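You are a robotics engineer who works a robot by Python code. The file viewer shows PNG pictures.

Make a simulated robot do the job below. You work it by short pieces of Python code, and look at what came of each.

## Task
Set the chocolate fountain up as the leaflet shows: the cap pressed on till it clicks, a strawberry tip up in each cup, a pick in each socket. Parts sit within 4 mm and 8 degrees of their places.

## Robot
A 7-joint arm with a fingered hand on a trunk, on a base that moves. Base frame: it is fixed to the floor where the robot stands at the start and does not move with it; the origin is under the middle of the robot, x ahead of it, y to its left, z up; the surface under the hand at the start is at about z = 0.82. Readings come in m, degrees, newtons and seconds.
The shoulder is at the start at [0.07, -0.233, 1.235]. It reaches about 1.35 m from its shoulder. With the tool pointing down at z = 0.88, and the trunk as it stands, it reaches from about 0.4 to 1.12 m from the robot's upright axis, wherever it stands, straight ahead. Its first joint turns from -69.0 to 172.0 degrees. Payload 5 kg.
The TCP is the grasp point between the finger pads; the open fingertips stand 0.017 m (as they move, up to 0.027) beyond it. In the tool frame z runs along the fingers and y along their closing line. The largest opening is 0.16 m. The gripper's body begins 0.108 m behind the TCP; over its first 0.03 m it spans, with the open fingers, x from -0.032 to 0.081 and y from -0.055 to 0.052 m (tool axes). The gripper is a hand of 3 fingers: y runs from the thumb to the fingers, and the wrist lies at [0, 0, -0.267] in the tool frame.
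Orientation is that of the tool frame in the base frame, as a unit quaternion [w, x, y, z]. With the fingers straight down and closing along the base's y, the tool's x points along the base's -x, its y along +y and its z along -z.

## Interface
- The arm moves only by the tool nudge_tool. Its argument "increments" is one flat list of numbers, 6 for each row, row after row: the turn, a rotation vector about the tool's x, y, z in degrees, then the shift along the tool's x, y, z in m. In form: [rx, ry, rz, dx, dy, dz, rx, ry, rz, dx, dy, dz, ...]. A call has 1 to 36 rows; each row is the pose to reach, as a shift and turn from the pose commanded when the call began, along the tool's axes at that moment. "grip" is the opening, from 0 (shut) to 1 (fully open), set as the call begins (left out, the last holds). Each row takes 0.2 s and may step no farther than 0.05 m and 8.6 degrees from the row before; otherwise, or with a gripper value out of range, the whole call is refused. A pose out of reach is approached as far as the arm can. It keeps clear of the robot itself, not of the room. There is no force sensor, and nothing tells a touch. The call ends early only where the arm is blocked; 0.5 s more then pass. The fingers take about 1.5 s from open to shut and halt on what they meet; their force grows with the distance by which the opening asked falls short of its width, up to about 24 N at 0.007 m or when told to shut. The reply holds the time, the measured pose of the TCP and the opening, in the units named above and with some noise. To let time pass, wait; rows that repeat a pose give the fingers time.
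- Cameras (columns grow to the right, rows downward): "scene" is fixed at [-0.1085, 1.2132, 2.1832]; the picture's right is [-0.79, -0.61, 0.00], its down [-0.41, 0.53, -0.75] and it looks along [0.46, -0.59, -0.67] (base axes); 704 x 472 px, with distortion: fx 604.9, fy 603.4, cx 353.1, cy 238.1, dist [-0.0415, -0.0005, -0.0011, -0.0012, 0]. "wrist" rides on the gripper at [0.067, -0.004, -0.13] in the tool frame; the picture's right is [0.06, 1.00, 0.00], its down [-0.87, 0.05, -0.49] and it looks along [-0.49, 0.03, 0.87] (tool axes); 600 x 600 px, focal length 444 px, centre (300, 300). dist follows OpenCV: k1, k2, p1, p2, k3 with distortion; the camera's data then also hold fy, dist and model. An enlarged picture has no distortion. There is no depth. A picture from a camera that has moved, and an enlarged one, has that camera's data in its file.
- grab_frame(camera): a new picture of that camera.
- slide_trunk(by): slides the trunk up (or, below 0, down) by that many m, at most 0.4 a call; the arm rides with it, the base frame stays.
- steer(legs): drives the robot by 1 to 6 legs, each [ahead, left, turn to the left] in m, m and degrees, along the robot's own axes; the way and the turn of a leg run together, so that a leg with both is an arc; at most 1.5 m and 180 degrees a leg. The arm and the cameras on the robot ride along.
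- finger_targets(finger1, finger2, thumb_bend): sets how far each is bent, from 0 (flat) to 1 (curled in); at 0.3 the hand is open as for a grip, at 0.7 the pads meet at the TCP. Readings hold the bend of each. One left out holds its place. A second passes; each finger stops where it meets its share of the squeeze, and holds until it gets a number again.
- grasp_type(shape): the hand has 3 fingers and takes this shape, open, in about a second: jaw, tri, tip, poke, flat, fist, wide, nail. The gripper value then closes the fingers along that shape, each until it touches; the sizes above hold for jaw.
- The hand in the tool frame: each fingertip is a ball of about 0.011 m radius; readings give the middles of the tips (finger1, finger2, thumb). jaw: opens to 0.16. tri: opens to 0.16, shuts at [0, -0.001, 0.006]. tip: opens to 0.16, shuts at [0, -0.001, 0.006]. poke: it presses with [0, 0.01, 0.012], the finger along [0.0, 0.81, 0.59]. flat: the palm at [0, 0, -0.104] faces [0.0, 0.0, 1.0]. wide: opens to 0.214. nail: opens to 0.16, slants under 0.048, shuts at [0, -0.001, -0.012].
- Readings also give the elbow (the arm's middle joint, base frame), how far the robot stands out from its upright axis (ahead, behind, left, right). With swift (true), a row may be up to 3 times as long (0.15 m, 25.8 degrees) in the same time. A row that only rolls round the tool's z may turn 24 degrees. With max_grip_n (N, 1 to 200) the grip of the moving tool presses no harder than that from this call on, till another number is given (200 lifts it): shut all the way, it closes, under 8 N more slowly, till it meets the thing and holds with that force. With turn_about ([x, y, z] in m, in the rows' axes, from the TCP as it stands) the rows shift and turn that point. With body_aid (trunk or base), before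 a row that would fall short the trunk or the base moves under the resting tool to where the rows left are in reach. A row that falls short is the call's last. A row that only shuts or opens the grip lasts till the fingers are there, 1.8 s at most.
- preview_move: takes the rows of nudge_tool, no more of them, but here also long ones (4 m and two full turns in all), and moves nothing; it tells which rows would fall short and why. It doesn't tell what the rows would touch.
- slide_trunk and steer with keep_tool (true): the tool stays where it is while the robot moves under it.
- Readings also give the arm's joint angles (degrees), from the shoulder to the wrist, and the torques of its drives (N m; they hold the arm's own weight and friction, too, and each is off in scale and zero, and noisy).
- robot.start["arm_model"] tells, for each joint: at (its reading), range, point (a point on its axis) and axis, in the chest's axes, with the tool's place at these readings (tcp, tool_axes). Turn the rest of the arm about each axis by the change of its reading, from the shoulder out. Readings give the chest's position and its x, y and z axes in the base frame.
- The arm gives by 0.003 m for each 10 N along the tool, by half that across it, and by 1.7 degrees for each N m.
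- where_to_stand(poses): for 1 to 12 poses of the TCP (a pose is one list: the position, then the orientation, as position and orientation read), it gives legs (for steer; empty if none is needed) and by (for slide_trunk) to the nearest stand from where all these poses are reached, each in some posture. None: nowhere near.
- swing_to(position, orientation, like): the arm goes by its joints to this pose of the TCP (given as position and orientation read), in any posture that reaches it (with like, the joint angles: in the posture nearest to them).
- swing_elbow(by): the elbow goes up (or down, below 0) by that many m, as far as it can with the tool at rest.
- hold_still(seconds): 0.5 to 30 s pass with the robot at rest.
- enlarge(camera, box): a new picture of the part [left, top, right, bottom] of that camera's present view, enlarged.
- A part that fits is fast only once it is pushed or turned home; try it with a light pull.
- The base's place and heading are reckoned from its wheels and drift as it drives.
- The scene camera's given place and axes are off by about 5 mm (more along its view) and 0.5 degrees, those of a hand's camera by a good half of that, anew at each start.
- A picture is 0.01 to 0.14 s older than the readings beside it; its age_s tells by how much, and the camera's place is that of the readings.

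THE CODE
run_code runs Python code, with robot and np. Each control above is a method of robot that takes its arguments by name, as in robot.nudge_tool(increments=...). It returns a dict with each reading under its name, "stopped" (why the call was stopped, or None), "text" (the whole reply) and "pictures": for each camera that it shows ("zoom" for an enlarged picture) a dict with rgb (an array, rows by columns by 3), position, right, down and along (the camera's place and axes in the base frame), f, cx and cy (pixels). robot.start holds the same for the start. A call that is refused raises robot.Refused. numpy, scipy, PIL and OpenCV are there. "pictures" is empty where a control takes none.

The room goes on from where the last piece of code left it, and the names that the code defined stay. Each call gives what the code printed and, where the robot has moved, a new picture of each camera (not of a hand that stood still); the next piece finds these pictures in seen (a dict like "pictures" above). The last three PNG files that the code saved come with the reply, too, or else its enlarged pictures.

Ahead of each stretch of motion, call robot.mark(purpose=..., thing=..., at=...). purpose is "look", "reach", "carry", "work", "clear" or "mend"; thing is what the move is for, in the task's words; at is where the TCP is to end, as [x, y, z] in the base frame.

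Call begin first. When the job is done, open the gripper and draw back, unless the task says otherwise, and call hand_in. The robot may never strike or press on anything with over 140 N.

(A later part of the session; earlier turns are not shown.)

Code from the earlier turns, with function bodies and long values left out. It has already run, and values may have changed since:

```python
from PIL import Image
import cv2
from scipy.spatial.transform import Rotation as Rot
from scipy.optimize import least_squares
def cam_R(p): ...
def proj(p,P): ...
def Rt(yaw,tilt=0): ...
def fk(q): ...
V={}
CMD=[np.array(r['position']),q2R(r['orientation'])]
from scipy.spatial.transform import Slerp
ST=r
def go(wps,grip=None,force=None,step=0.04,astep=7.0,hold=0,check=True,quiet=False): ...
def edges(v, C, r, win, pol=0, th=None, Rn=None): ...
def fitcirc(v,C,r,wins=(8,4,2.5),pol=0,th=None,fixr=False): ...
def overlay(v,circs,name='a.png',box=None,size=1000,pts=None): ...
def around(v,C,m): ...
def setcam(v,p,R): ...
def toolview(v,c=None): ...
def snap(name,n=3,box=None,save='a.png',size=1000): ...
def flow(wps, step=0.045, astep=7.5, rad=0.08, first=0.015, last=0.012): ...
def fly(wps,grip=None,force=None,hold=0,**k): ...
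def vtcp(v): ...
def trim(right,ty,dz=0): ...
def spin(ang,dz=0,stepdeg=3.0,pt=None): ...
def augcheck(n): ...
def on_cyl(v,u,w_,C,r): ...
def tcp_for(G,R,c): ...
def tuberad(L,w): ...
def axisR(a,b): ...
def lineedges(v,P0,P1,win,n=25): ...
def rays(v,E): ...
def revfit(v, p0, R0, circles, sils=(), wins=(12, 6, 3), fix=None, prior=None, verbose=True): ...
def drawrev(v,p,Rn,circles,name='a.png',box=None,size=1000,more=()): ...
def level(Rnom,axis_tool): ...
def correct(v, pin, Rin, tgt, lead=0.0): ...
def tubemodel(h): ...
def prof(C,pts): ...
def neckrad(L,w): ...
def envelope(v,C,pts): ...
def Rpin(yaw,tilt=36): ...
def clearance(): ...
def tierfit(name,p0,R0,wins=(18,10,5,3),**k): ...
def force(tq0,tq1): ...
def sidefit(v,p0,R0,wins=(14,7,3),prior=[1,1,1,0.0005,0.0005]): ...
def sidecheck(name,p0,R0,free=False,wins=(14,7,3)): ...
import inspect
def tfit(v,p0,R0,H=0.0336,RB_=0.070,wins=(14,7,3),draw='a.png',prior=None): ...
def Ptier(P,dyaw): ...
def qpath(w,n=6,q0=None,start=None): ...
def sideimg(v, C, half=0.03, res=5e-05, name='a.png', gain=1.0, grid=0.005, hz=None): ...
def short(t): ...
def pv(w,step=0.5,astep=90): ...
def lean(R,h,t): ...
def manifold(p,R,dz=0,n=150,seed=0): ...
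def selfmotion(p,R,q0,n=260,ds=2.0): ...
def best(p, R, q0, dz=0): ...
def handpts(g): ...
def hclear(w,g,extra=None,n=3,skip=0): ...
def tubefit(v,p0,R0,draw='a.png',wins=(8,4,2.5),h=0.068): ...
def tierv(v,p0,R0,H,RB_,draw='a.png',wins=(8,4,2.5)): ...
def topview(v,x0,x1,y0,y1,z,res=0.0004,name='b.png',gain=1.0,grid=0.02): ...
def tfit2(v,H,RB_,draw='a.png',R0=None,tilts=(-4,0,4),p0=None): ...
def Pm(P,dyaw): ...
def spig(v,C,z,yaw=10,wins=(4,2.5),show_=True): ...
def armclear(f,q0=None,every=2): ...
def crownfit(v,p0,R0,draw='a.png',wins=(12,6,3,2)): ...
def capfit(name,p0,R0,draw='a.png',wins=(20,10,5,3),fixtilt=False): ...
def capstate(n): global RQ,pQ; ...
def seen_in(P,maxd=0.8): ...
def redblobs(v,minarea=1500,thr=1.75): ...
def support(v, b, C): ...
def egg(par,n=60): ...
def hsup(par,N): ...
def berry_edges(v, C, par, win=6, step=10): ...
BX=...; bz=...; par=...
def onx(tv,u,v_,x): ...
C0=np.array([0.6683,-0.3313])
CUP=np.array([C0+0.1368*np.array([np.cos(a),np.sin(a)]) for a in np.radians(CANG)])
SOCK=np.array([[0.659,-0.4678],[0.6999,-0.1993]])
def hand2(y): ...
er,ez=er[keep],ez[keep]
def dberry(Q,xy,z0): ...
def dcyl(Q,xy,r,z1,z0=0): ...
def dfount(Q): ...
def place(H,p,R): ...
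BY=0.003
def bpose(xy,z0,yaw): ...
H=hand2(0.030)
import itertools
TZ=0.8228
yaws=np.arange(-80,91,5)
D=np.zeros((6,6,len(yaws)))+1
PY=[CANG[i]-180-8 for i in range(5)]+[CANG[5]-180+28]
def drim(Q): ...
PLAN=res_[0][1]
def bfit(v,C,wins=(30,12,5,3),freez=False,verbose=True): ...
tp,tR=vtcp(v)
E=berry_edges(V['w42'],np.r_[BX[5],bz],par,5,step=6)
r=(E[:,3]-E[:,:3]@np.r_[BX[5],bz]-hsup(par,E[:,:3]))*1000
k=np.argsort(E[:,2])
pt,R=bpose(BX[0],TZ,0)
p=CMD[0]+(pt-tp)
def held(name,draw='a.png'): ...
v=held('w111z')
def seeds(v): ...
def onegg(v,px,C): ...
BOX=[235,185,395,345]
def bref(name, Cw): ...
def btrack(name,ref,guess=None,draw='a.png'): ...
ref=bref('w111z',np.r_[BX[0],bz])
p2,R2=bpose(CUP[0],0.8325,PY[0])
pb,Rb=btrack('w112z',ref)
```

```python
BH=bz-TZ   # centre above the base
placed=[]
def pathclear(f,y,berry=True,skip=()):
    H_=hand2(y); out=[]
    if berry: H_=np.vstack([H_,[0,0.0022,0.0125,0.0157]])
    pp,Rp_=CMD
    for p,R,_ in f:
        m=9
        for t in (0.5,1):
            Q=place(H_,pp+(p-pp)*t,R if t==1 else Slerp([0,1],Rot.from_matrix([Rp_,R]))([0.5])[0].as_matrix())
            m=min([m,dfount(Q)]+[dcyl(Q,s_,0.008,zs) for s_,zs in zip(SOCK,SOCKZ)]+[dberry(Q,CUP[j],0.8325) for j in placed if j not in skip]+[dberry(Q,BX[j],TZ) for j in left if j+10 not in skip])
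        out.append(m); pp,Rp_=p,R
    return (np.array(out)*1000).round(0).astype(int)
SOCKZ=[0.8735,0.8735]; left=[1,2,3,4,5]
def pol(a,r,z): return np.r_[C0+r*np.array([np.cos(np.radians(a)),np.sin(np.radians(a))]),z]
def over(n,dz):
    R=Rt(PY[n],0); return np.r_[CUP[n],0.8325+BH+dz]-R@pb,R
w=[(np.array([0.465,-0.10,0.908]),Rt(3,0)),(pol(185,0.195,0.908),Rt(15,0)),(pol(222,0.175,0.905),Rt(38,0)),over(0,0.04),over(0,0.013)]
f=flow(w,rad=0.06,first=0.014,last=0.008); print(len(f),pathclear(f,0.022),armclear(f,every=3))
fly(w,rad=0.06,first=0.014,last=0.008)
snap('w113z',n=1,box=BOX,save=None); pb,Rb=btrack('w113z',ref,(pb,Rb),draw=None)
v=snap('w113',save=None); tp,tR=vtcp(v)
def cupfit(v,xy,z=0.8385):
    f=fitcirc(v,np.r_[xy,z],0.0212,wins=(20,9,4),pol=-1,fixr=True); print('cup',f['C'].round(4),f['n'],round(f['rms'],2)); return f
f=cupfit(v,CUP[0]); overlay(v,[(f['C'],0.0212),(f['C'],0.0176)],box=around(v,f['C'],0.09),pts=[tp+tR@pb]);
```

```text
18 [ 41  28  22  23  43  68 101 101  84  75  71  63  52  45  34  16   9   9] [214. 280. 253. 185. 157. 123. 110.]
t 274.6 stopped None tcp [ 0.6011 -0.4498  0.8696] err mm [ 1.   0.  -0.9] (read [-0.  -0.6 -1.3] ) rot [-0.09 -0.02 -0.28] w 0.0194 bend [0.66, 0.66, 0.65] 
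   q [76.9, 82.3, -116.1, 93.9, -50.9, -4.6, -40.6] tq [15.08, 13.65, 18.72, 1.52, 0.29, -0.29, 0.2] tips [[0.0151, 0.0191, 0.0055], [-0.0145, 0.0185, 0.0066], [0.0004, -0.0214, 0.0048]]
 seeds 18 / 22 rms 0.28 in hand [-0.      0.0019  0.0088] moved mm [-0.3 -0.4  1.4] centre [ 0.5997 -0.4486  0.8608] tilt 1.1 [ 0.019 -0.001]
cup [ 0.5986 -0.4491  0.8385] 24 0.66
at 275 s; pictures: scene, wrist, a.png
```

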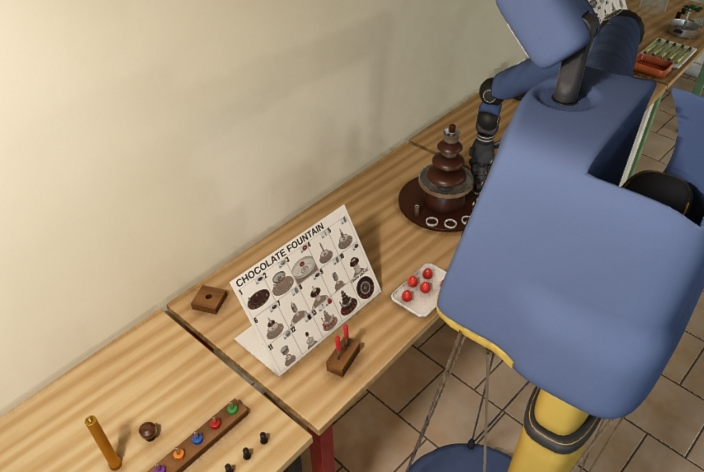

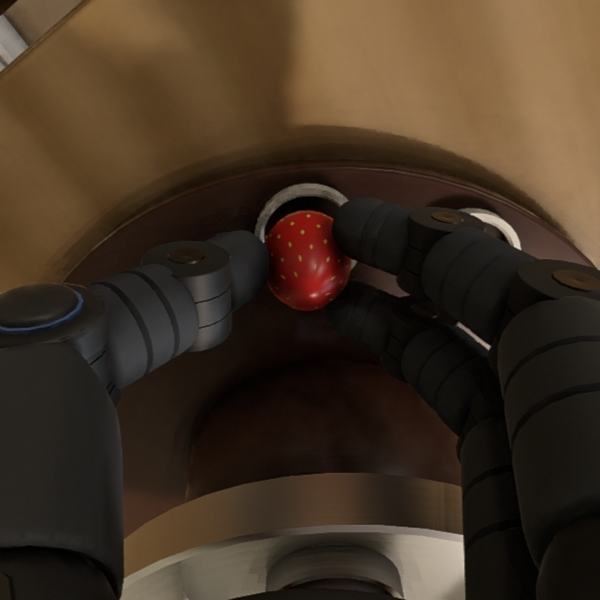

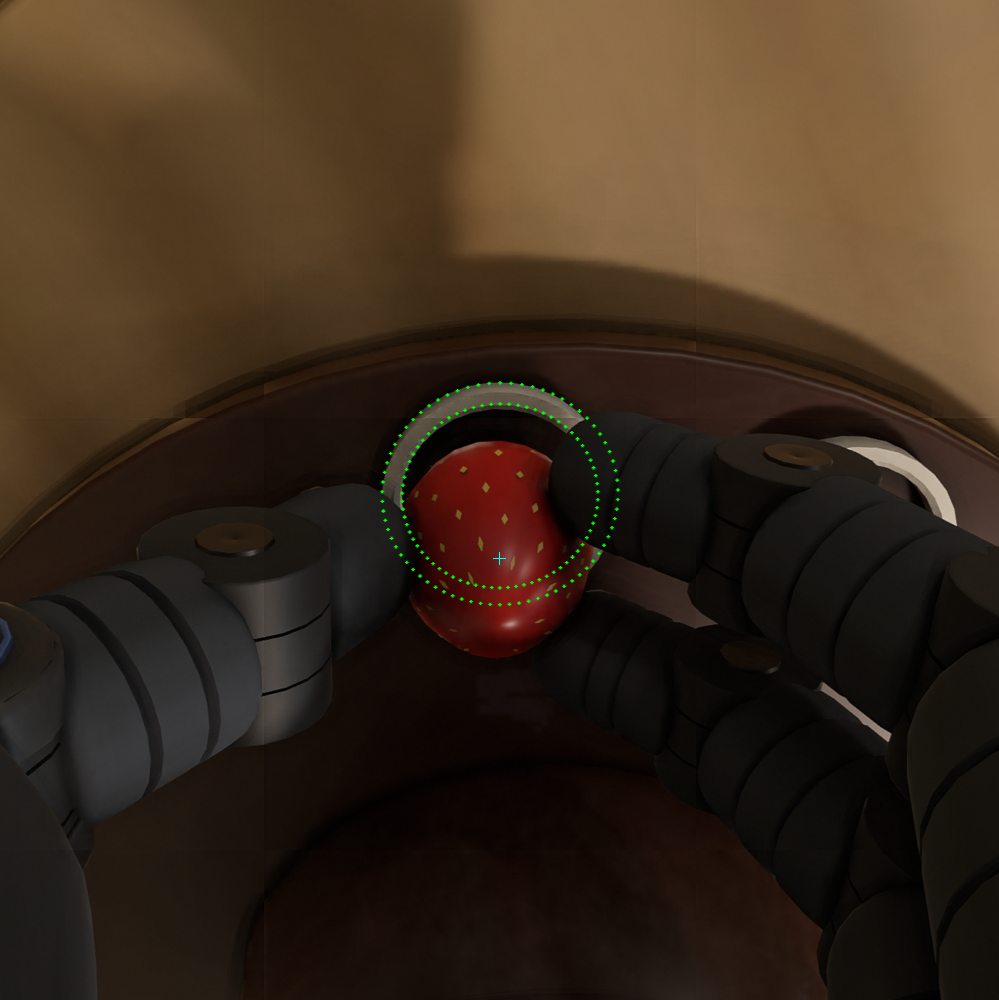

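```python
def cupfit(v,xy,draw=None):
    p,_=revfit(v,np.r_[xy,0.8325],np.eye(3),[(0.0003,0.0212,(-70,70),-1),(0.0048,0.0176,(-75,75),1)],[],wins=(16,8,4,3),prior=[1,1,0.0002,0.0003,0.0003])
    if draw: overlay(v,[(p,0.0212),(p+[0,0,0.0048],0.0176),(p+[0,0,0.006],0.0212)],draw,box=around(v,p,0.035),size=800)
    return p
cu=cupfit(v,CUP[0],'a.png')
for k in ('w11','w12'): 
    vv=V[k]; q=cupfit(vv,CUP[5]); g=fitcirc(vv,np.r_[CUP[5],0.8385],0.0212,wins=(10,5,3),th=np.radians(np.arange(-80,80,3.)),fixr=True); print('far arc',g['C'])
```

```text
fit [ 0.6    -0.4476  0.8302] axis [-0. -0.  1.] inl 76 / 83 med 0.47
fit [ 0.6362 -0.1985  0.8325] axis [-0. -0.  1.] inl 61 / 62 med 0.25
far arc [ 0.6362 -0.1985  0.8385]
fit [ 0.6333 -0.1984  0.8363] axis [-0. -0.  1.] inl 99 / 102 med 0.3
far arc [ 0.6375 -0.1993  0.8385]
at 275 s; pictures: a.png
```

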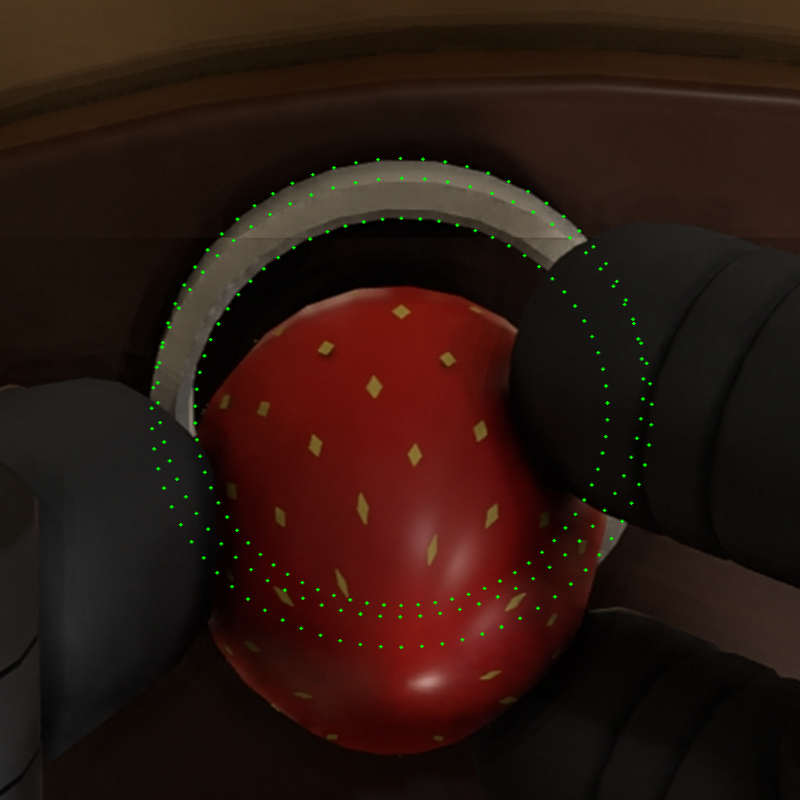

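```python
def cupfit(v,xy,draw=None):
    p,_=revfit(v,np.r_[xy,0.8325],np.eye(3),[(0.0003,0.0212,(-70,70),-1),(0.0048,0.0176,(-75,75),1)],[],wins=(16,8,4,3),prior=[1,1,0.001,0.001,0.001],verbose=False)
    o=np.array(v['position']); p=o+(p-o)*(0.8325-o[2])/(p[2]-o[2])
    if draw: overlay(v,[(p,0.0212),(p+[0,0,0.0048],0.0176),(p+[0,0,0.006],0.0212)],draw,box=around(v,p,0.035),size=800)
    print('cup',p.round(4)); return p
cu=cupfit(v,CUP[0]); bc=tp+tR@pb
p=CMD[0]+(cu+[0,0,BH-0.0006]-bc); R=CMD[1]
go([(p+[0,0,0.005],R),(p+[0,0,0.002],R),(p,R)])
snap('w114z',n=1,box=BOX,save=None); pb2,Rb2=btrack('w114z',ref,(pb,Rb))
```

```text
cup [ 0.5995 -0.4484  0.8325]
t 275.5 stopped None tcp [ 0.6    -0.4507  0.8579] err mm [ 0.  -1.1 -0.7] (read [ 0.7  0.5 -0. ] ) rot [-0.07 -0.08 -0.32] w 0.0192 bend [0.66, 0.66, 0.65] 
   q [75.8, 81.5, -116.3, 93.0, -49.6, -4.5, -40.6] tq [14.53, 14.82, 18.25, 1.02, 0.33, -0.27, 0.18] tips [[0.0151, 0.0191, 0.0055], [-0.0145, 0.0185, 0.0066], [0.0004, -0.0214, 0.0048]]
 seeds 18 / 22 rms 0.24 in hand [-0.      0.0019  0.0087] moved mm [-0.3 -0.4  1.3] centre [ 0.5985 -0.4494  0.8492] tilt 0.7 [ 0.012 -0.005]
at 275 s; pictures: scene, wrist, a.png
```

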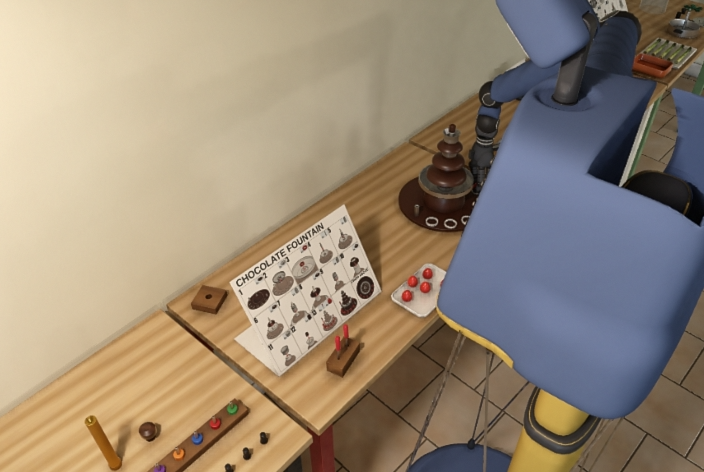

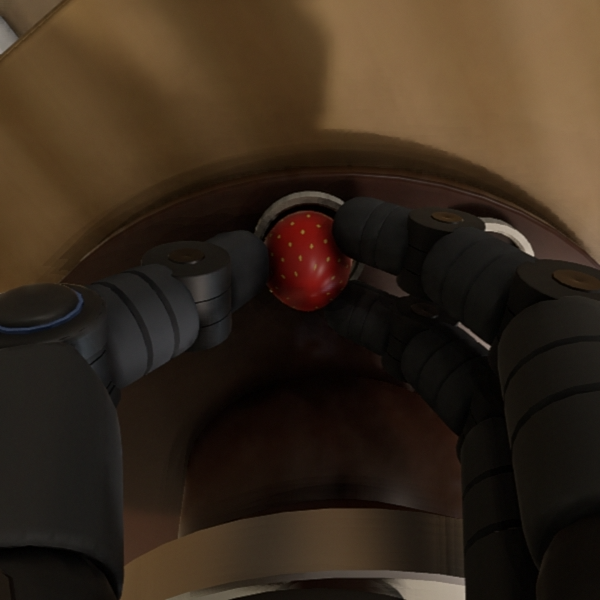

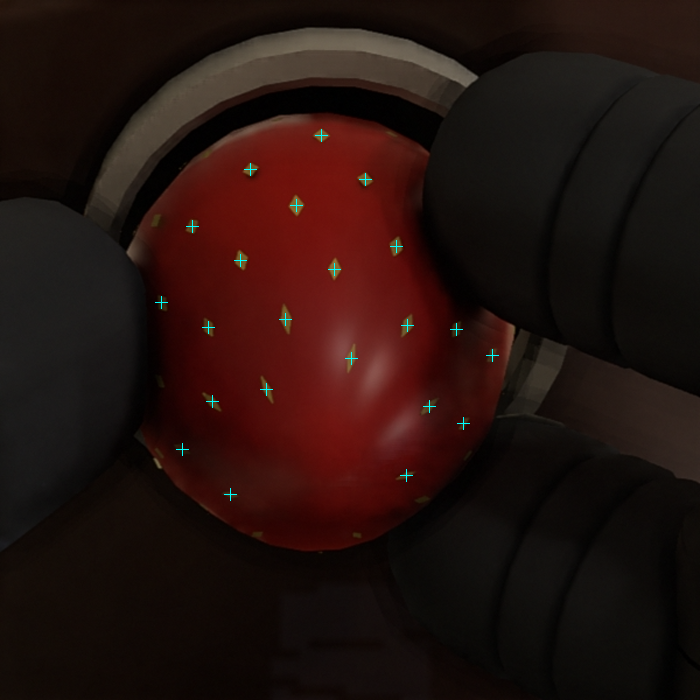

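```python
robot.mark(purpose='clear',thing='strawberry',at=list(map(float,CMD[0]+[0,0,0.045])))
go([(CMD[0],CMD[1])],grip=0.23,force=6,hold=2)
snap('w115z',n=1,box=BOX,save=None); pb3,Rb3=btrack('w115z',ref,(pb2,Rb2)); print('drop',(pb3-pb2)*1000)
cu=cupfit(V['w115z'],CUP[0])
placed=[0]
i,yw=PLAN[1][:2]; p,R=bpose(BX[i],TZ,yw)
w=[(CMD[0]+[-0.001,-0.001,0.05],CMD[1]),(pol(222,0.18,0.91),Rt(45,0)),(pol(185,0.20,0.91),Rt(45,0)),(np.array([0.48,-0.08,0.91]),Rt(58,0)),(p+[0,0,0.055],R),(p+[0,0,0.018],R)]
f=flow(w,rad=0.04,first=0.012,last=0.008); print(len(f),pathclear(f,0.030,berry=False),armclear(f,every=3))
```

```text
t 277.0 stopped None tcp [ 0.6011 -0.4504  0.8585] err mm [ 1.2 -0.8 -0.1] (read [ 0.4 -0.7  0.1] ) rot [ 0.08  0.01 -0.06] w 0.0366 bend [0.61, 0.61, 0.61] 
   q [75.8, 81.5, -116.3, 92.8, -49.7, -4.3, -41.0] tq [14.95, 14.11, 18.3, 1.29, 0.37, -0.28, 0.18] tips [[0.0149, 0.0296, 0.006], [-0.0146, 0.0293, 0.0063], [0.0001, -0.03, 0.0053]]
 seeds 19 / 22 rms 1.02 in hand [0.0014 0.0025 0.0051] moved mm [ 1.1  0.2 -2.3] centre [ 0.5983 -0.4498  0.8534] tilt 1.7 [-0.01  -0.028]
drop [ 1.3898  0.6043 -3.6396]
cup [ 0.5989 -0.4489  0.8325]
19 [ 8 14 27 44 54 52 46 45 53 71 98 72 46 36 30 31 28 16 11] [111. 161. 181. 233. 271. 219. 193.]
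at 277 s; pictures: scene, wrist, a.png
```

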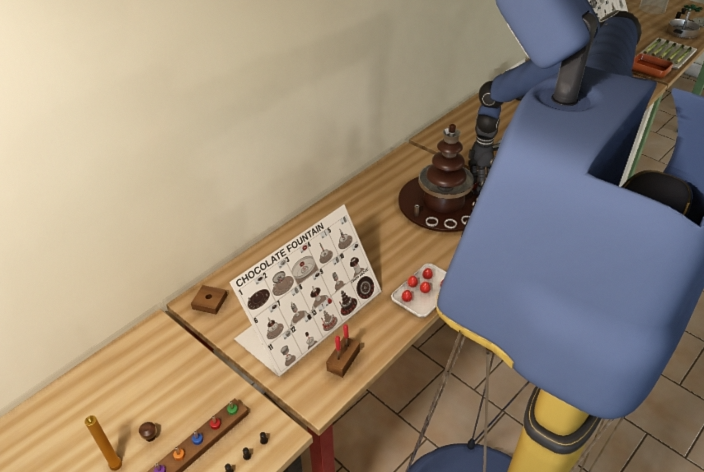

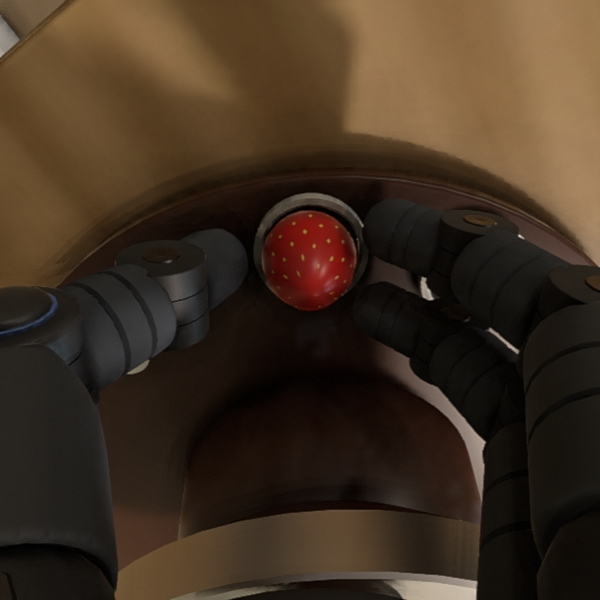

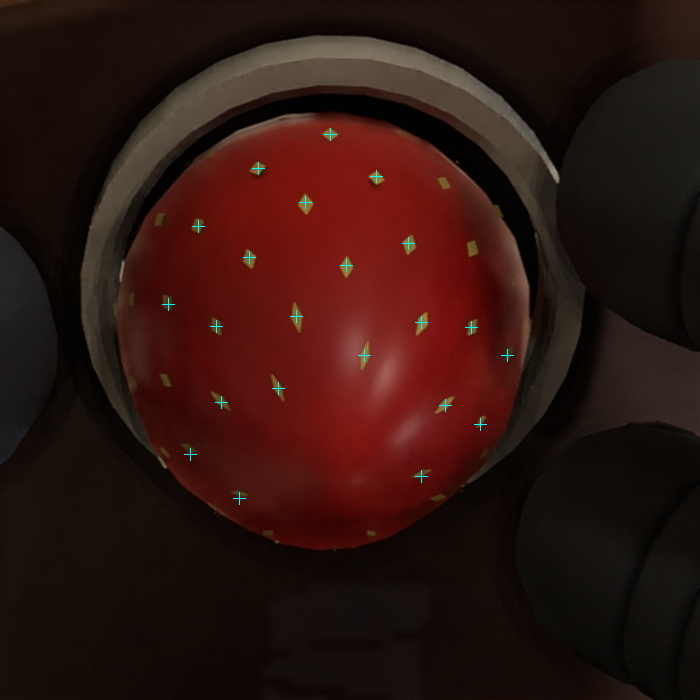

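```python
C,n=bfit(V['w115z'],np.r_[cu[:2],0.8325+BH],wins=(14,7,3)); print('off cup mm',((C-cu)*1000).round(1)); bfit(V['w115z'],C,wins=(5,3),freez=True)
robot.mark(purpose='reach',thing='strawberry',at=list(map(float,p)))
fly(w,grip=0.25,rad=0.04,first=0.012,last=0.008)
v=snap('w116',save=None); tp,tR=vtcp(v); C,n=bfit(v,np.r_[BX[i],bz],wins=(20,10,5,3)); print('in tool',tR.T@(C-tp))
overlay(v,[(C-[0,0,0.005],0.0157)],box=around(v,C,0.07),size=700);
```

```text
berry [ 0.5985 -0.4493  0.8496] n 11 / 11 med 0.0 0.08
off cup mm [-0.4 -0.4 17.1]
berry [ 0.5981 -0.4501  0.8522] n 13 / 13 med -0.02 0.07
t 281.2 stopped None tcp [0.5184 0.1389 0.8642] err mm [ 1.5 -0.7 -1.1] (read [ 0.1 -0.3 -0.6] ) rot [ 0.01 -0.01 -0.1 ] w 0.0399 bend [0.6, 0.6, 0.6] 
   q [72.3, 36.5, -119.4, 126.8, -64.8, -34.9, 16.1] tq [30.35, 5.19, 15.94, 9.61, 0.49, -0.3, 0.18] tips [[0.0147, 0.0303, 0.0064], [-0.0152, 0.03, 0.0064], [0.0004, -0.0322, 0.005]]
berry [0.5148 0.1415 0.8399] n 16 / 16 med 0.01 0.06
in tool [-0.0012  0.0043  0.0243]
at 281 s; pictures: scene, wrist, a.png
```

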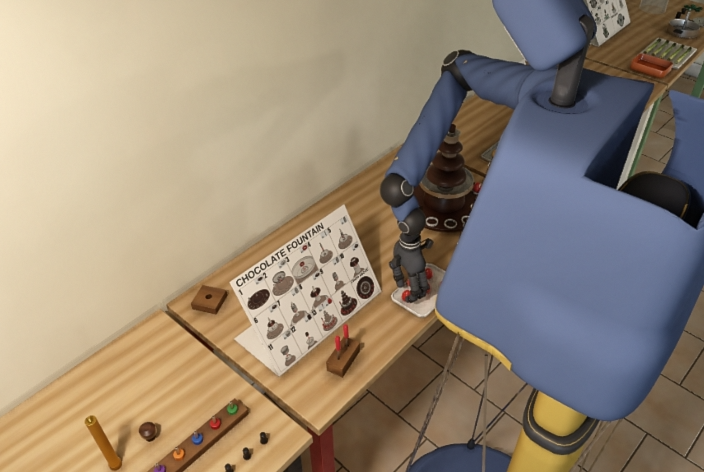

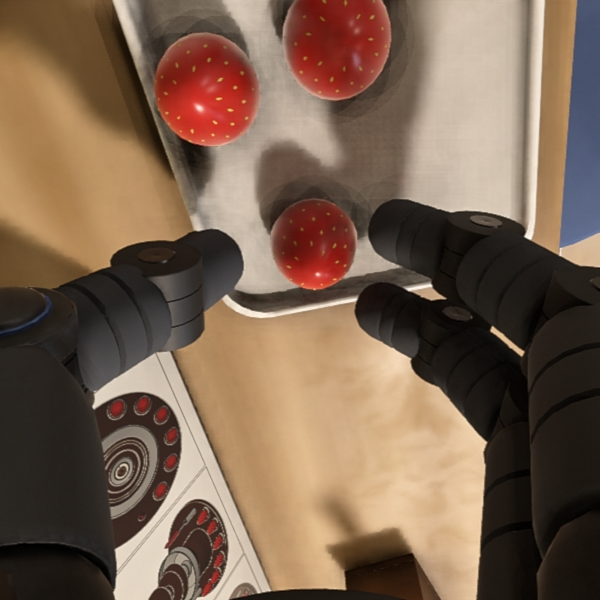

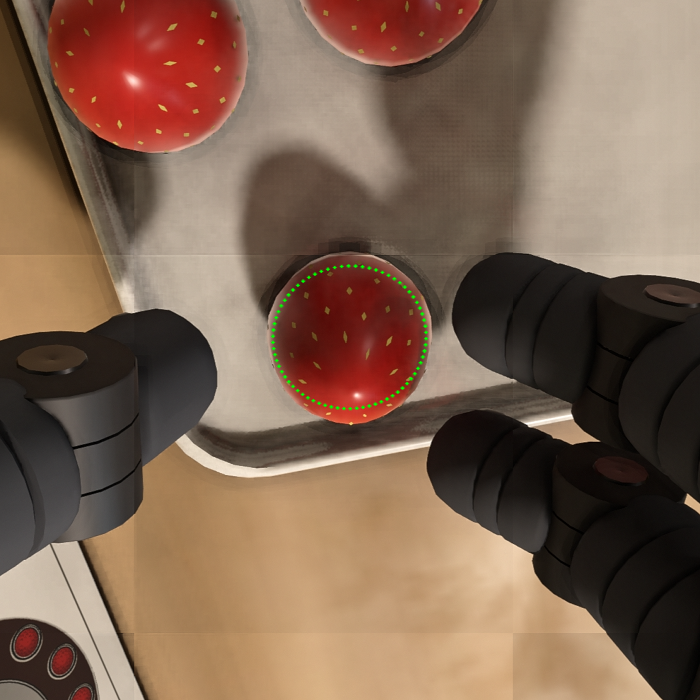

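```python
NB=[120]
def nm(z=''): NB[0]+=1; return 'w%d%s'%(NB[0],z)
def bgrab(v,C):
    global ref,pb,Rb
    tp,tR=vtcp(v); d=tR.T@(C-tp)+[0.0004,0,0]-np.array([0,0.0025,0.0072]); R=CMD[1]; p=CMD[0]+tR@d
    go([(p+[0,0,0.005],R,0.014),(p,R)])
    go([(p,R)],grip=0,force=6,hold=3)
    assert 0.017<ST['width']<0.028, ST['width']
    k=nm('z'); vv=snap(k,n=1,box=BOX,save=None); tp,tR=vtcp(vv)
    tips=np.array(ST['fingertips']); pb=np.array([0.0,(tips[0,1]+tips[1,1])/4+tips[2,1]/2+0.0032,0.0074])
    Cw=tp+tR@pb; px=seeds(vv); M=onegg(vv,px,Cw); ok=~np.isnan(M[:,0]); ref=dict(M=M[ok],p=pb,R=tR.T); Rb=tR.T; print('held',pb.round(4),len(ref['M']))
    Image.fromarray(vv['rgb']).save('b.png')
def bcarry(n,mid):
    global pb,Rb,cu,vh
    w=[(CMD[0]+[0,0,0.062],CMD[1])]+mid+[over(n,0.045),over(n,0.013)]
    f=flow(w,rad=0.035,first=0.009,last=0.008); c=pathclear(f,0.022); print(len(f),c); assert c.min()>=3
    robot.mark(purpose='carry',thing='strawberry',at=list(map(float,over(n,0)[0])))
    fly(w,rad=0.035,first=0.009,last=0.008)
    k=nm('z'); vh=snap(k,n=1,box=BOX,save=None); pb2,Rb=btrack(k,ref,draw=None)
    pb=np.r_[pb2[:2],0.5*(pb[2]+pb2[2])]
    cu=cupfit(vh,CUP[n]); tp,tR=vtcp(vh); print('berry - cup mm',((tp+tR@pb-cu)*1000).round(1))
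    overlay(vh,[(cu,0.0212),(cu+[0,0,0.0048],0.0176)],'a.png',size=700)
bgrab(v,C); left=[2,3,4,5]
bcarry(1,[(np.array([0.49,-0.08,0.91]),Rt(50,0)),(pol(180,0.19,0.908),Rt(25,0))])
```

```text
t 281.9 stopped None tcp [0.5166 0.1402 0.8496] err mm [ 1.1 -0.8  1.4] (read [-0.9  0.5  1.8] ) rot [ 0.19  0.16 -0.02] w 0.0405 bend [0.6, 0.61, 0.6] 
   q [70.8, 36.6, -119.4, 125.3, -63.3, -35.5, 14.0] tq [28.32, 6.36, 14.24, 7.28, 0.38, -0.59, 0.25] tips [[0.0147, 0.0303, 0.0064], [-0.0142, 0.0299, 0.0047], [0.0004, -0.0322, 0.005]]
t 284.5 stopped None tcp [0.5172 0.1401 0.8463] err mm [ 1.7 -0.9 -1.9] (read [-0.8  0.2 -1.9] ) rot [ 0.02  0.11 -0.11] w 0.0228 bend [0.64, 0.64, 0.65] 
   q [70.7, 36.3, -119.5, 125.1, -63.5, -35.8, 14.3] tq [29.89, 5.36, 14.98, 9.33, 0.69, -0.15, 0.24] tips [[0.0148, 0.0237, 0.0073], [-0.0149, 0.0214, 0.0062], [-0.0001, -0.0201, 0.0041]]
held [0.     0.0044 0.0074] 22
18 [29 36 38 26 25 27 49 77 94 69 55 51 52 49 27 12  9  9]
t 288.5 stopped None tcp [ 0.5544 -0.4084  0.8707] err mm [ 0.2 -0.5  0.7] (read [-0.2 -1.4  0. ] ) rot [-0.18 -0.02  0.02] w 0.0117 bend [0.66, 0.66, 0.68] 
   q [74.5, 85.5, -115.2, 101.9, -50.1, -9.5, -10.8] tq [10.35, 14.93, 17.12, 2.43, 0.48, -0.38, 0.19] tips [[0.0159, 0.0184, 0.0054], [-0.0151, 0.0189, 0.0065], [0.0, -0.0144, 0.0052]]
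LOST 1
 seeds 1 / 22 rms 7.19 in hand [0.     0.0044 0.0074] moved mm [0. 0. 0.] centre [ 0.5526 -0.4044  0.8633] tilt 0.3 [-0.001  0.005]
cup [ 0.5528 -0.4053  0.8325]
berry - cup mm [-0.3  0.9 30.8]
at 288 s; pictures: scene, wrist, b.png, a.png
```

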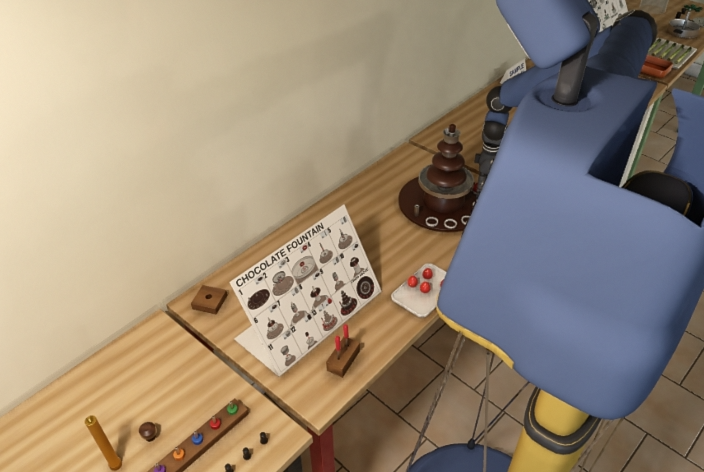

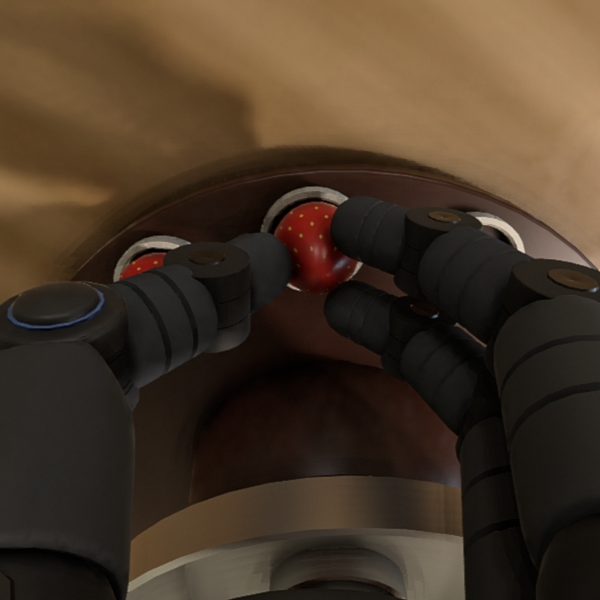

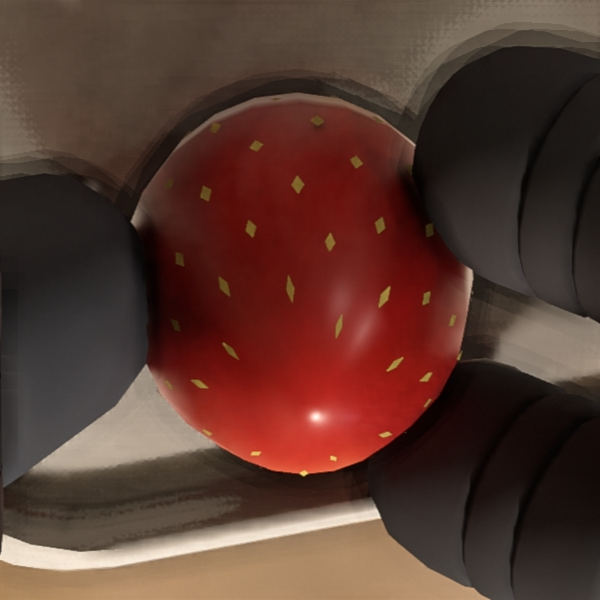

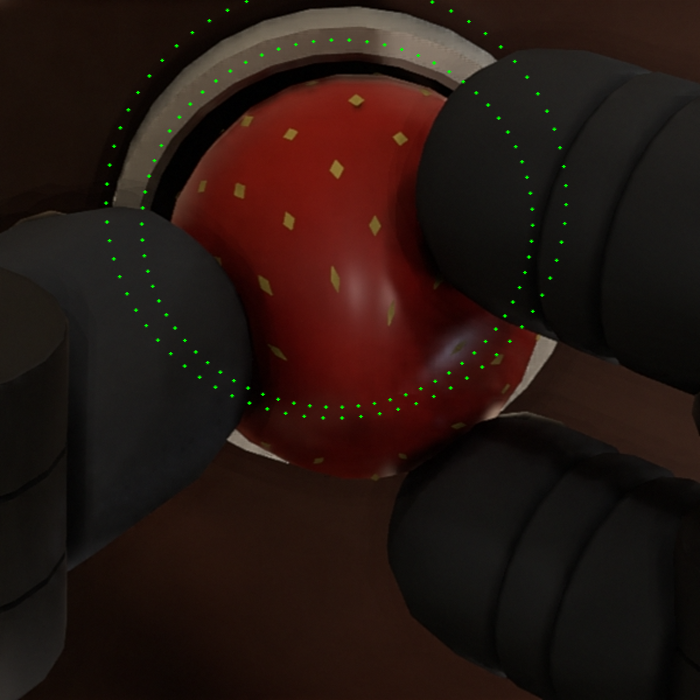

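```python
kz='w%dz'%NB[0]; vh=V[kz]; tv=toolview(vh); px=seeds(vh); print(len(px))
def bsearch(name,ref,dzs=np.arange(0,0.018,0.002),dxy=(-0.004,-0.002,0,0.002,0.004)):
    v=V[name]; tv=toolview(v); px=seeds(v); bb=(-1,)
    for dz in dzs:
        for dx in dxy:
            for dy in dxy:
                U=proj(tv,ref['p']+[dx,dy,dz]+ref['M']@ref['R'].T); d=np.linalg.norm(U[:,None]-px[None],axis=2).min(1); sc=np.exp(-(d/12)**2).sum()
                if sc>bb[0]: bb=(sc,ref['p']+[dx,dy,dz])
    return bb
sc,p0=bsearch(kz,ref,dxy=np.arange(-0.005,0.0051,0.001)); print(sc,p0)
pb2,Rb2=btrack(kz,ref,(p0,ref['R']),draw='b.png')
v=snap(nm(),save=None); tp,tR=vtcp(v)
def cupfit(v,xy,draw=None):
    bb=(-1,)
    for dx in (-0.002,0,0.002):
        for dy in (-0.002,0,0.002):
            try: p,Rn=revfit(v,np.r_[xy[0]+dx,xy[1]+dy,0.8325],np.eye(3),[(0.0003,0.0212,(-70,70),-1),(0.0048,0.0176,(-75,75),1)],[],wins=(10,5,3),prior=[1,1,1e-6,1e-5,1e-5],verbose=False)
            except Exception as e: continue
            if abs(p[2]-0.8325)>0.003: continue
            n=sum(len(edges(v,p+[0,0,z],r,1.5,pol_,np.radians(np.arange(-75,75,3.)),Rn)) for z,r,pol_ in ((0.0003,0.0212,-1),(0.0048,0.0176,1)))
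            if n>bb[0]: bb=(n,p)
    p=bb[1]; o=np.array(v['position']); p=o+(p-o)*(0.8325-o[2])/(p[2]-o[2])
    if draw: overlay(v,[(p,0.0212),(p+[0,0,0.0048],0.0176)],draw,box=around(v,p,0.04),size=800)
    print('cup',p.round(4),bb[0]); return p
cu=cupfit(v,CUP[1],'a.png'); print('berry - cup',((tp+tR@pb2-cu)*1000).round(1))
```

```text
13
7.207576021573352 [-0.001   0.0044  0.0194]
 seeds 11 / 22 rms 0.91 in hand [-0.0006  0.0055  0.0193] moved mm [-0.6  1.1 11.9] centre [ 0.5527 -0.4032  0.8513] tilt 0.7 [-0.01  -0.007]
cup [ 0.5543 -0.4039  0.8325] 55
berry - cup [-1.6  0.7 18.8]
at 288 s; pictures: b.png, a.png
```

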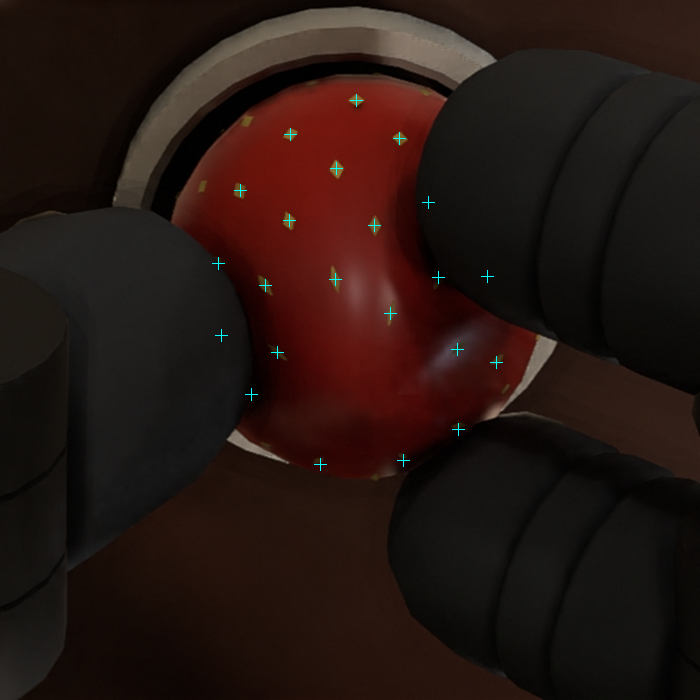

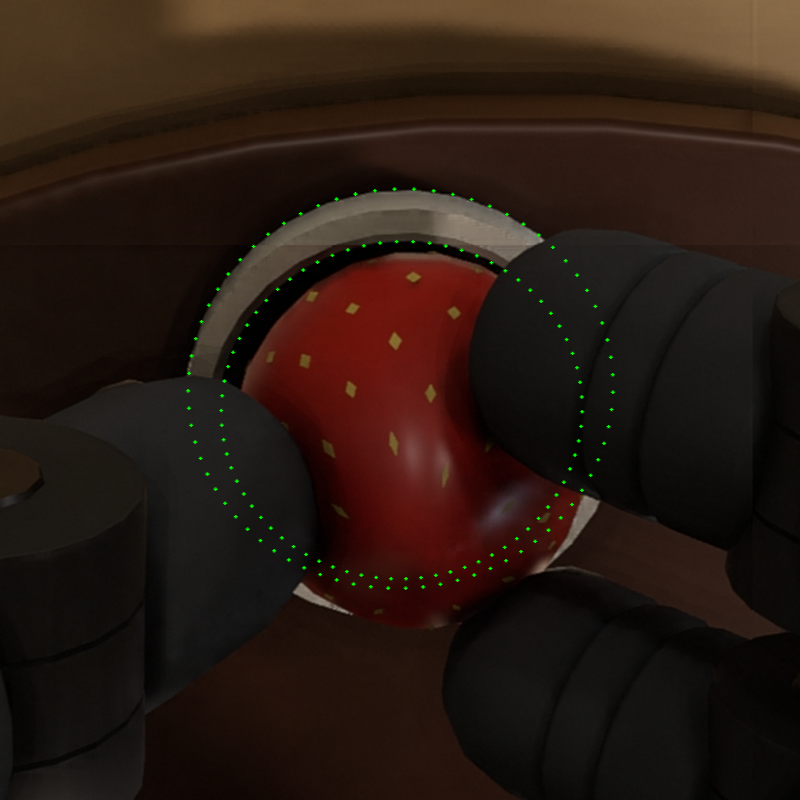

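```python
robot.mark(purpose='clear',thing='strawberry',at=list(map(float,CMD[0]+[0,0,0.04])))
go([(CMD[0]+[0,0,-0.001],CMD[1])],grip=0.23,force=6,hold=2)
k=nm('z'); vv=snap(k,n=1,box=BOX,save=None); pb3,Rb3=btrack(k,ref,(pb2,Rb2),draw='b.png')
v=snap(nm(),save=None); tp,tR=vtcp(v); cu=cupfit(v,cu[:2],'a.png'); o=np.array(v['position']); c=tp+tR@pb3; c=o+(c-o)*(0.8325+BH-o[2])/(c[2]-o[2]); print('berry - cup',((c-cu)*1000).round(1))
placed=[0,1]
par0=par.copy(); er=er+0.0008
for GH in (0.0155,0.0145):
    for i in left:
        for k,yw in enumerate(yaws):
            Qs=[place(H,*bpose(BX[i],TZ+dz,yw)) for dz in (0,0.01,0.02)]
            for j in left:
                if j!=i: D[i,j,k]=min(dberry(Q,BX[j],TZ) for Q in Qs)
    DR=np.array([[min(drim(place(hand2(y),*bpose(BX[i],TZ,yw))) for y in (0.029,0.025,0.022)) for yw in yaws] for i in range(6)])
    res_=[]
    for perm in itertools.permutations(left):
        tot=0; ch=[]
        for n,i in enumerate(perm):
            c=np.min([D[i,j] for j in perm[n+1:]]+[np.ones(len(yaws))],0)
            cost=np.maximum(0,0.008-c)*1000*12+np.maximum(0,0.004-DR[i])*1000*20+np.abs(yaws-PY[n+2])*0.2+np.abs(yaws-PY[n+1])*0.2
            k=np.argmin(cost); tot+=cost[k]; ch.append((i,int(yaws[k]),round(min(c[k],0.099)*1000,1).item() if c[k]<0.099 else 99,round(DR[i,k]*1000,1).item()))
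        res_.append((tot,ch))
    res_.sort(key=lambda x:x[0]); print(GH); [print(round(r[0]),r[1]) for r in res_[:4]]
```

```text
t 290.6 stopped None tcp [ 0.5539 -0.4084  0.8684] err mm [-0.2 -0.5 -0.6] (read [-0.2 -0.2 -0.5] ) rot [-0.28 -0.08  0.19] w 0.0362 bend [0.61, 0.61, 0.61] 
   q [74.3, 85.4, -115.2, 102.0, -50.0, -9.6, -10.7] tq [11.53, 15.22, 18.11, 2.78, 0.31, -0.28, 0.26] tips [[0.0144, 0.0292, 0.0058], [-0.0149, 0.0293, 0.007], [0.0003, -0.0303, 0.0055]]
 seeds 20 / 22 rms 1.31 in hand [0.0001 0.005  0.0164] moved mm [0.1 0.5 9. ] centre [ 0.5518 -0.404   0.852 ] tilt 1.2 [-0.02  -0.005]
cup [ 0.5532 -0.4046  0.8325] 62
berry - cup [-0.4  1.2 17.1]
0.0155
112 [(2, -5, 6.3, 36.3), (3, 15, 8.7, 2.2), (4, -20, 40.9, 3.9), (5, -20, 99, 3.3)]
112 [(2, -5, 6.3, 36.3), (3, 15, 8.7, 2.2), (5, -20, 25.3, 3.3), (4, -20, 99, 3.9)]
114 [(3, 15, 5.5, 2.2), (2, -15, 9.4, 31.0), (4, -20, 40.9, 3.9), (5, -20, 99, 3.3)]
114 [(3, 15, 5.5, 2.2), (2, -15, 9.4, 31.0), (5, -20, 25.3, 3.3), (4, -20, 99, 3.9)]
0.0145
141 [(3, 15, 5.4, 1.5), (2, -15, 9.0, 30.5), (4, -15, 38.1, 5.1), (5, -20, 99, 2.8)]
141 [(3, 15, 5.4, 1.5), (2, -15, 9.0, 30.5), (5, -20, 25.3, 2.8), (4, -15, 99, 5.1)]
142 [(2, -5, 6.0, 36.1), (3, 15, 8.4, 1.5), (4, -15, 38.1, 5.1), (5, -20, 99, 2.8)]
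142 [(2, -5, 6.0, 36.1), (3, 15, 8.4, 1.5), (5, -20, 25.3, 2.8), (4, -15, 99, 5.1)]
at 291 s; pictures: scene, wrist, b.png, a.png
```

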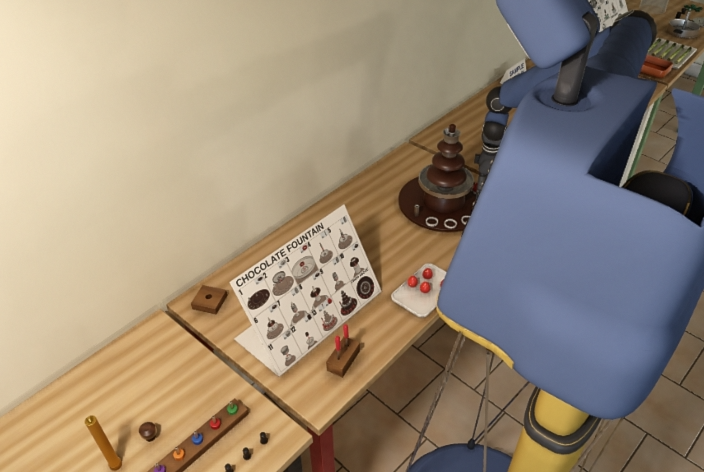

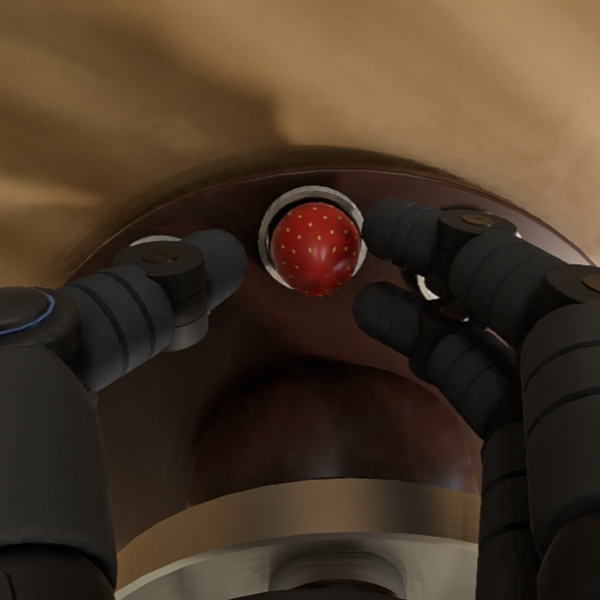

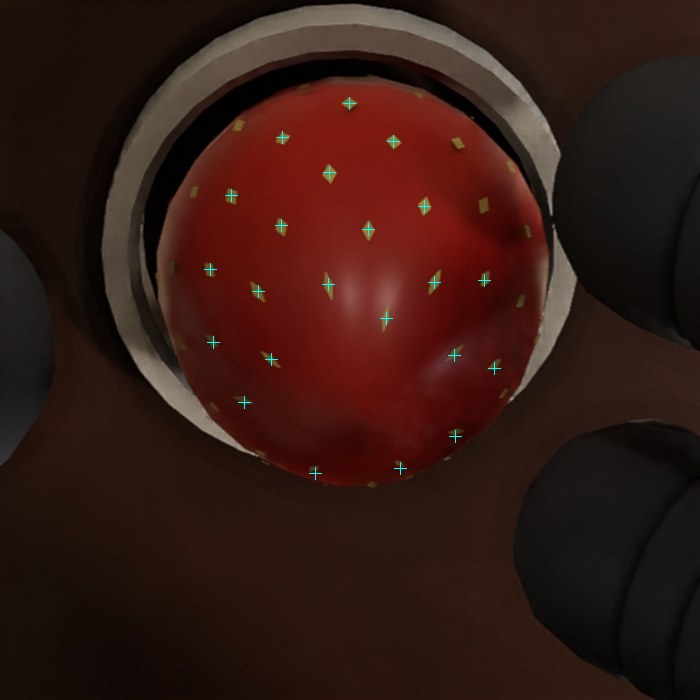

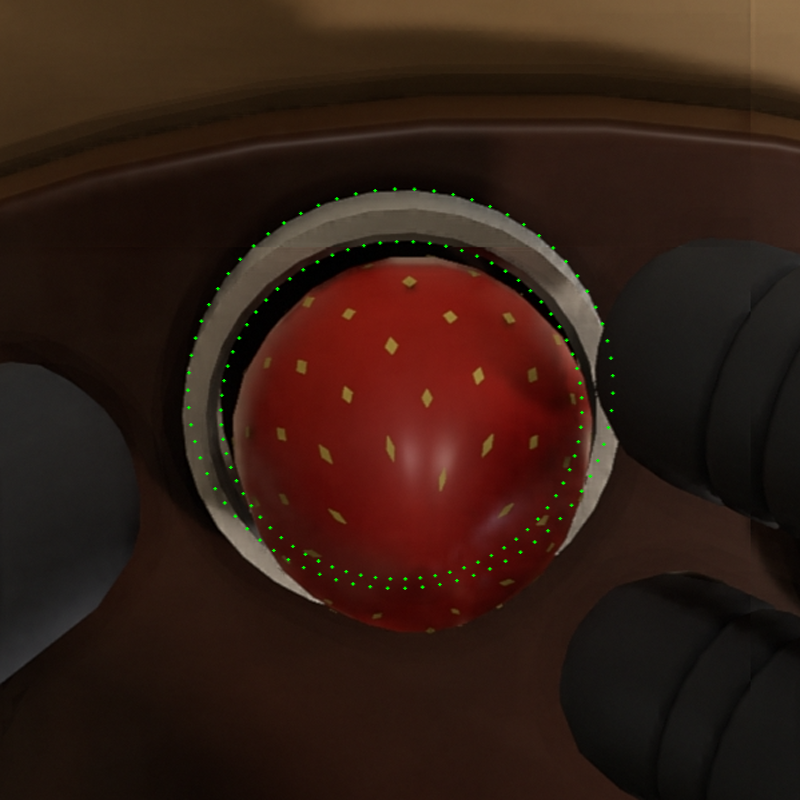

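```python
GH=0.0150; PLAN2=[(2,-5),(3,15),(5,-20),(4,-20)]
def breach(i,yw,mid,dz=0.05):
    global v,C
    p,R=bpose(BX[i],TZ,yw)
    w=[(CMD[0]+[0,0,dz],CMD[1])]+mid+[(p+[0,0,0.06],R),(p+[0,0,0.020],R)]
    f=flow(w,rad=0.035,first=0.012,last=0.008); c=pathclear(f,0.0295,berry=False); print(len(f),c); assert c.min()>=0
    robot.mark(purpose='reach',thing='strawberry',at=list(map(float,p)))
    fly(w,grip=0.24 if ST['width']<0.034 else None,rad=0.035,first=0.012,last=0.008)
    v=snap(nm(),save=None); tp,tR=vtcp(v); C,n=bfit(v,np.r_[BX[i],bz],wins=(20,10,5,3)); print('in tool',tR.T@(C-tp))
    overlay(v,[(C-[0,0,0.005],0.0167)],box=around(v,C,0.07),size=800)
breach(2,-5,[(pol(185,0.19,0.908),Rt(12,0)),(np.array([0.478,-0.10,0.908]),Rt(0,0))],dz=0.04)
```

```text
16 [ 9 13 26 46 67 69 76 90 99 67 43 31 30 26 14  9]
t 294.2 stopped None tcp [0.4916 0.075  0.8637] err mm [ 2.7  0.1 -0.1] (read [ 0.7 -1.1 -0.7] ) rot [-0.21 -0.01  0.1 ] w 0.0362 bend [0.61, 0.61, 0.61] 
   q [70.2, 45.6, -119.6, 129.7, -62.8, -38.1, 83.2] tq [26.34, 8.62, 14.73, 10.38, 0.45, -0.3, 0.18] tips [[0.0144, 0.0292, 0.0058], [-0.0146, 0.0296, 0.0058], [-0.0006, -0.0305, 0.0053]]
few edges 4
in tool [0.0022 0.0031 0.0238]
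at 294 s; pictures: scene, wrist, a.png
```

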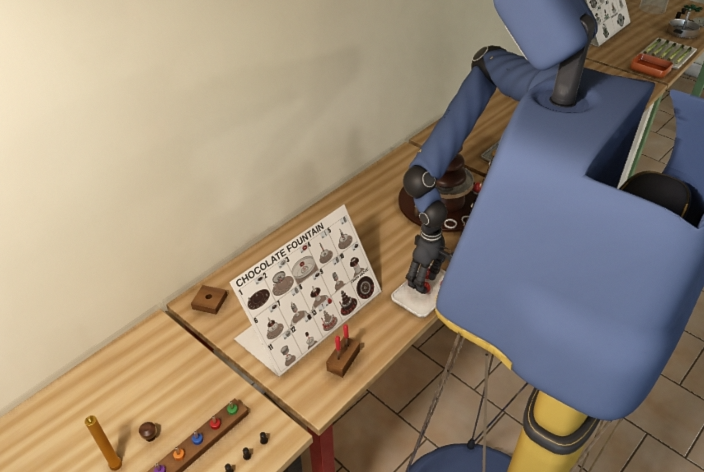

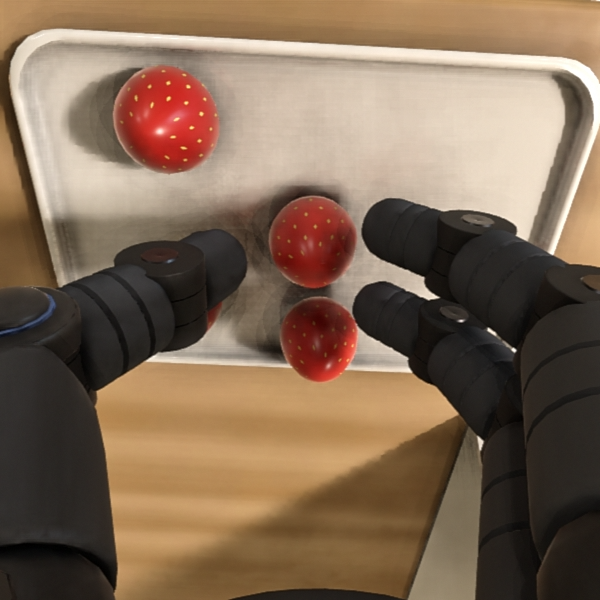

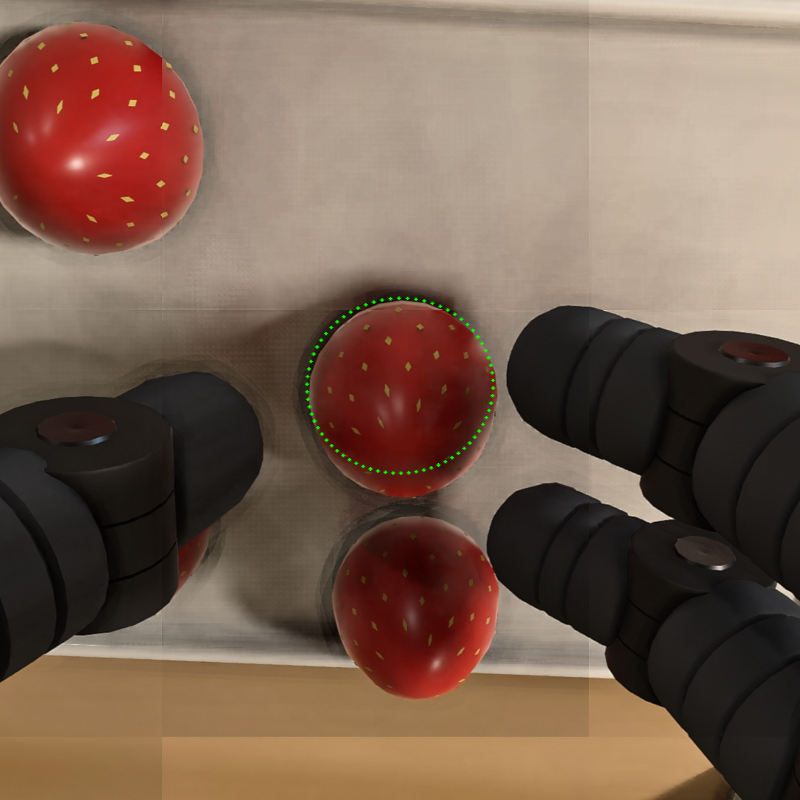

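```python
import inspect
v=snap(nm(),save=None); tp,tR=vtcp(v)
C=tp+tR@np.array([0.0003,0.0034,0.0238]); print(C, GH, BY, par)
overlay(v,[(C-[0,0,0.005],0.0167)],'a.png',box=around(v,C,0.05),size=900)
Image.fromarray(v['rgb']).resize((900,900)).save('b.png')
try:
    C2,n=bfit(v,C,wins=(10,5,3)); print(tR.T@(C2-tp),n)
except Exception as e: print(e)
print(ST['width'],ST['fingertips'])
```

```text
[0.4915 0.0783 0.8398] 0.015 0.003 [0.0151 0.0194 0.2691 0.0906]
berry [0.492  0.0786 0.8398] n 12 / 12 med 0.04 0.04
[-0.0001  0.0037  0.0238] 12
0.0362 [[0.0144, 0.0292, 0.0058], [-0.0146, 0.0296, 0.0058], [-0.0006, -0.0305, 0.0053]]
at 294 s; pictures: a.png, b.png
```

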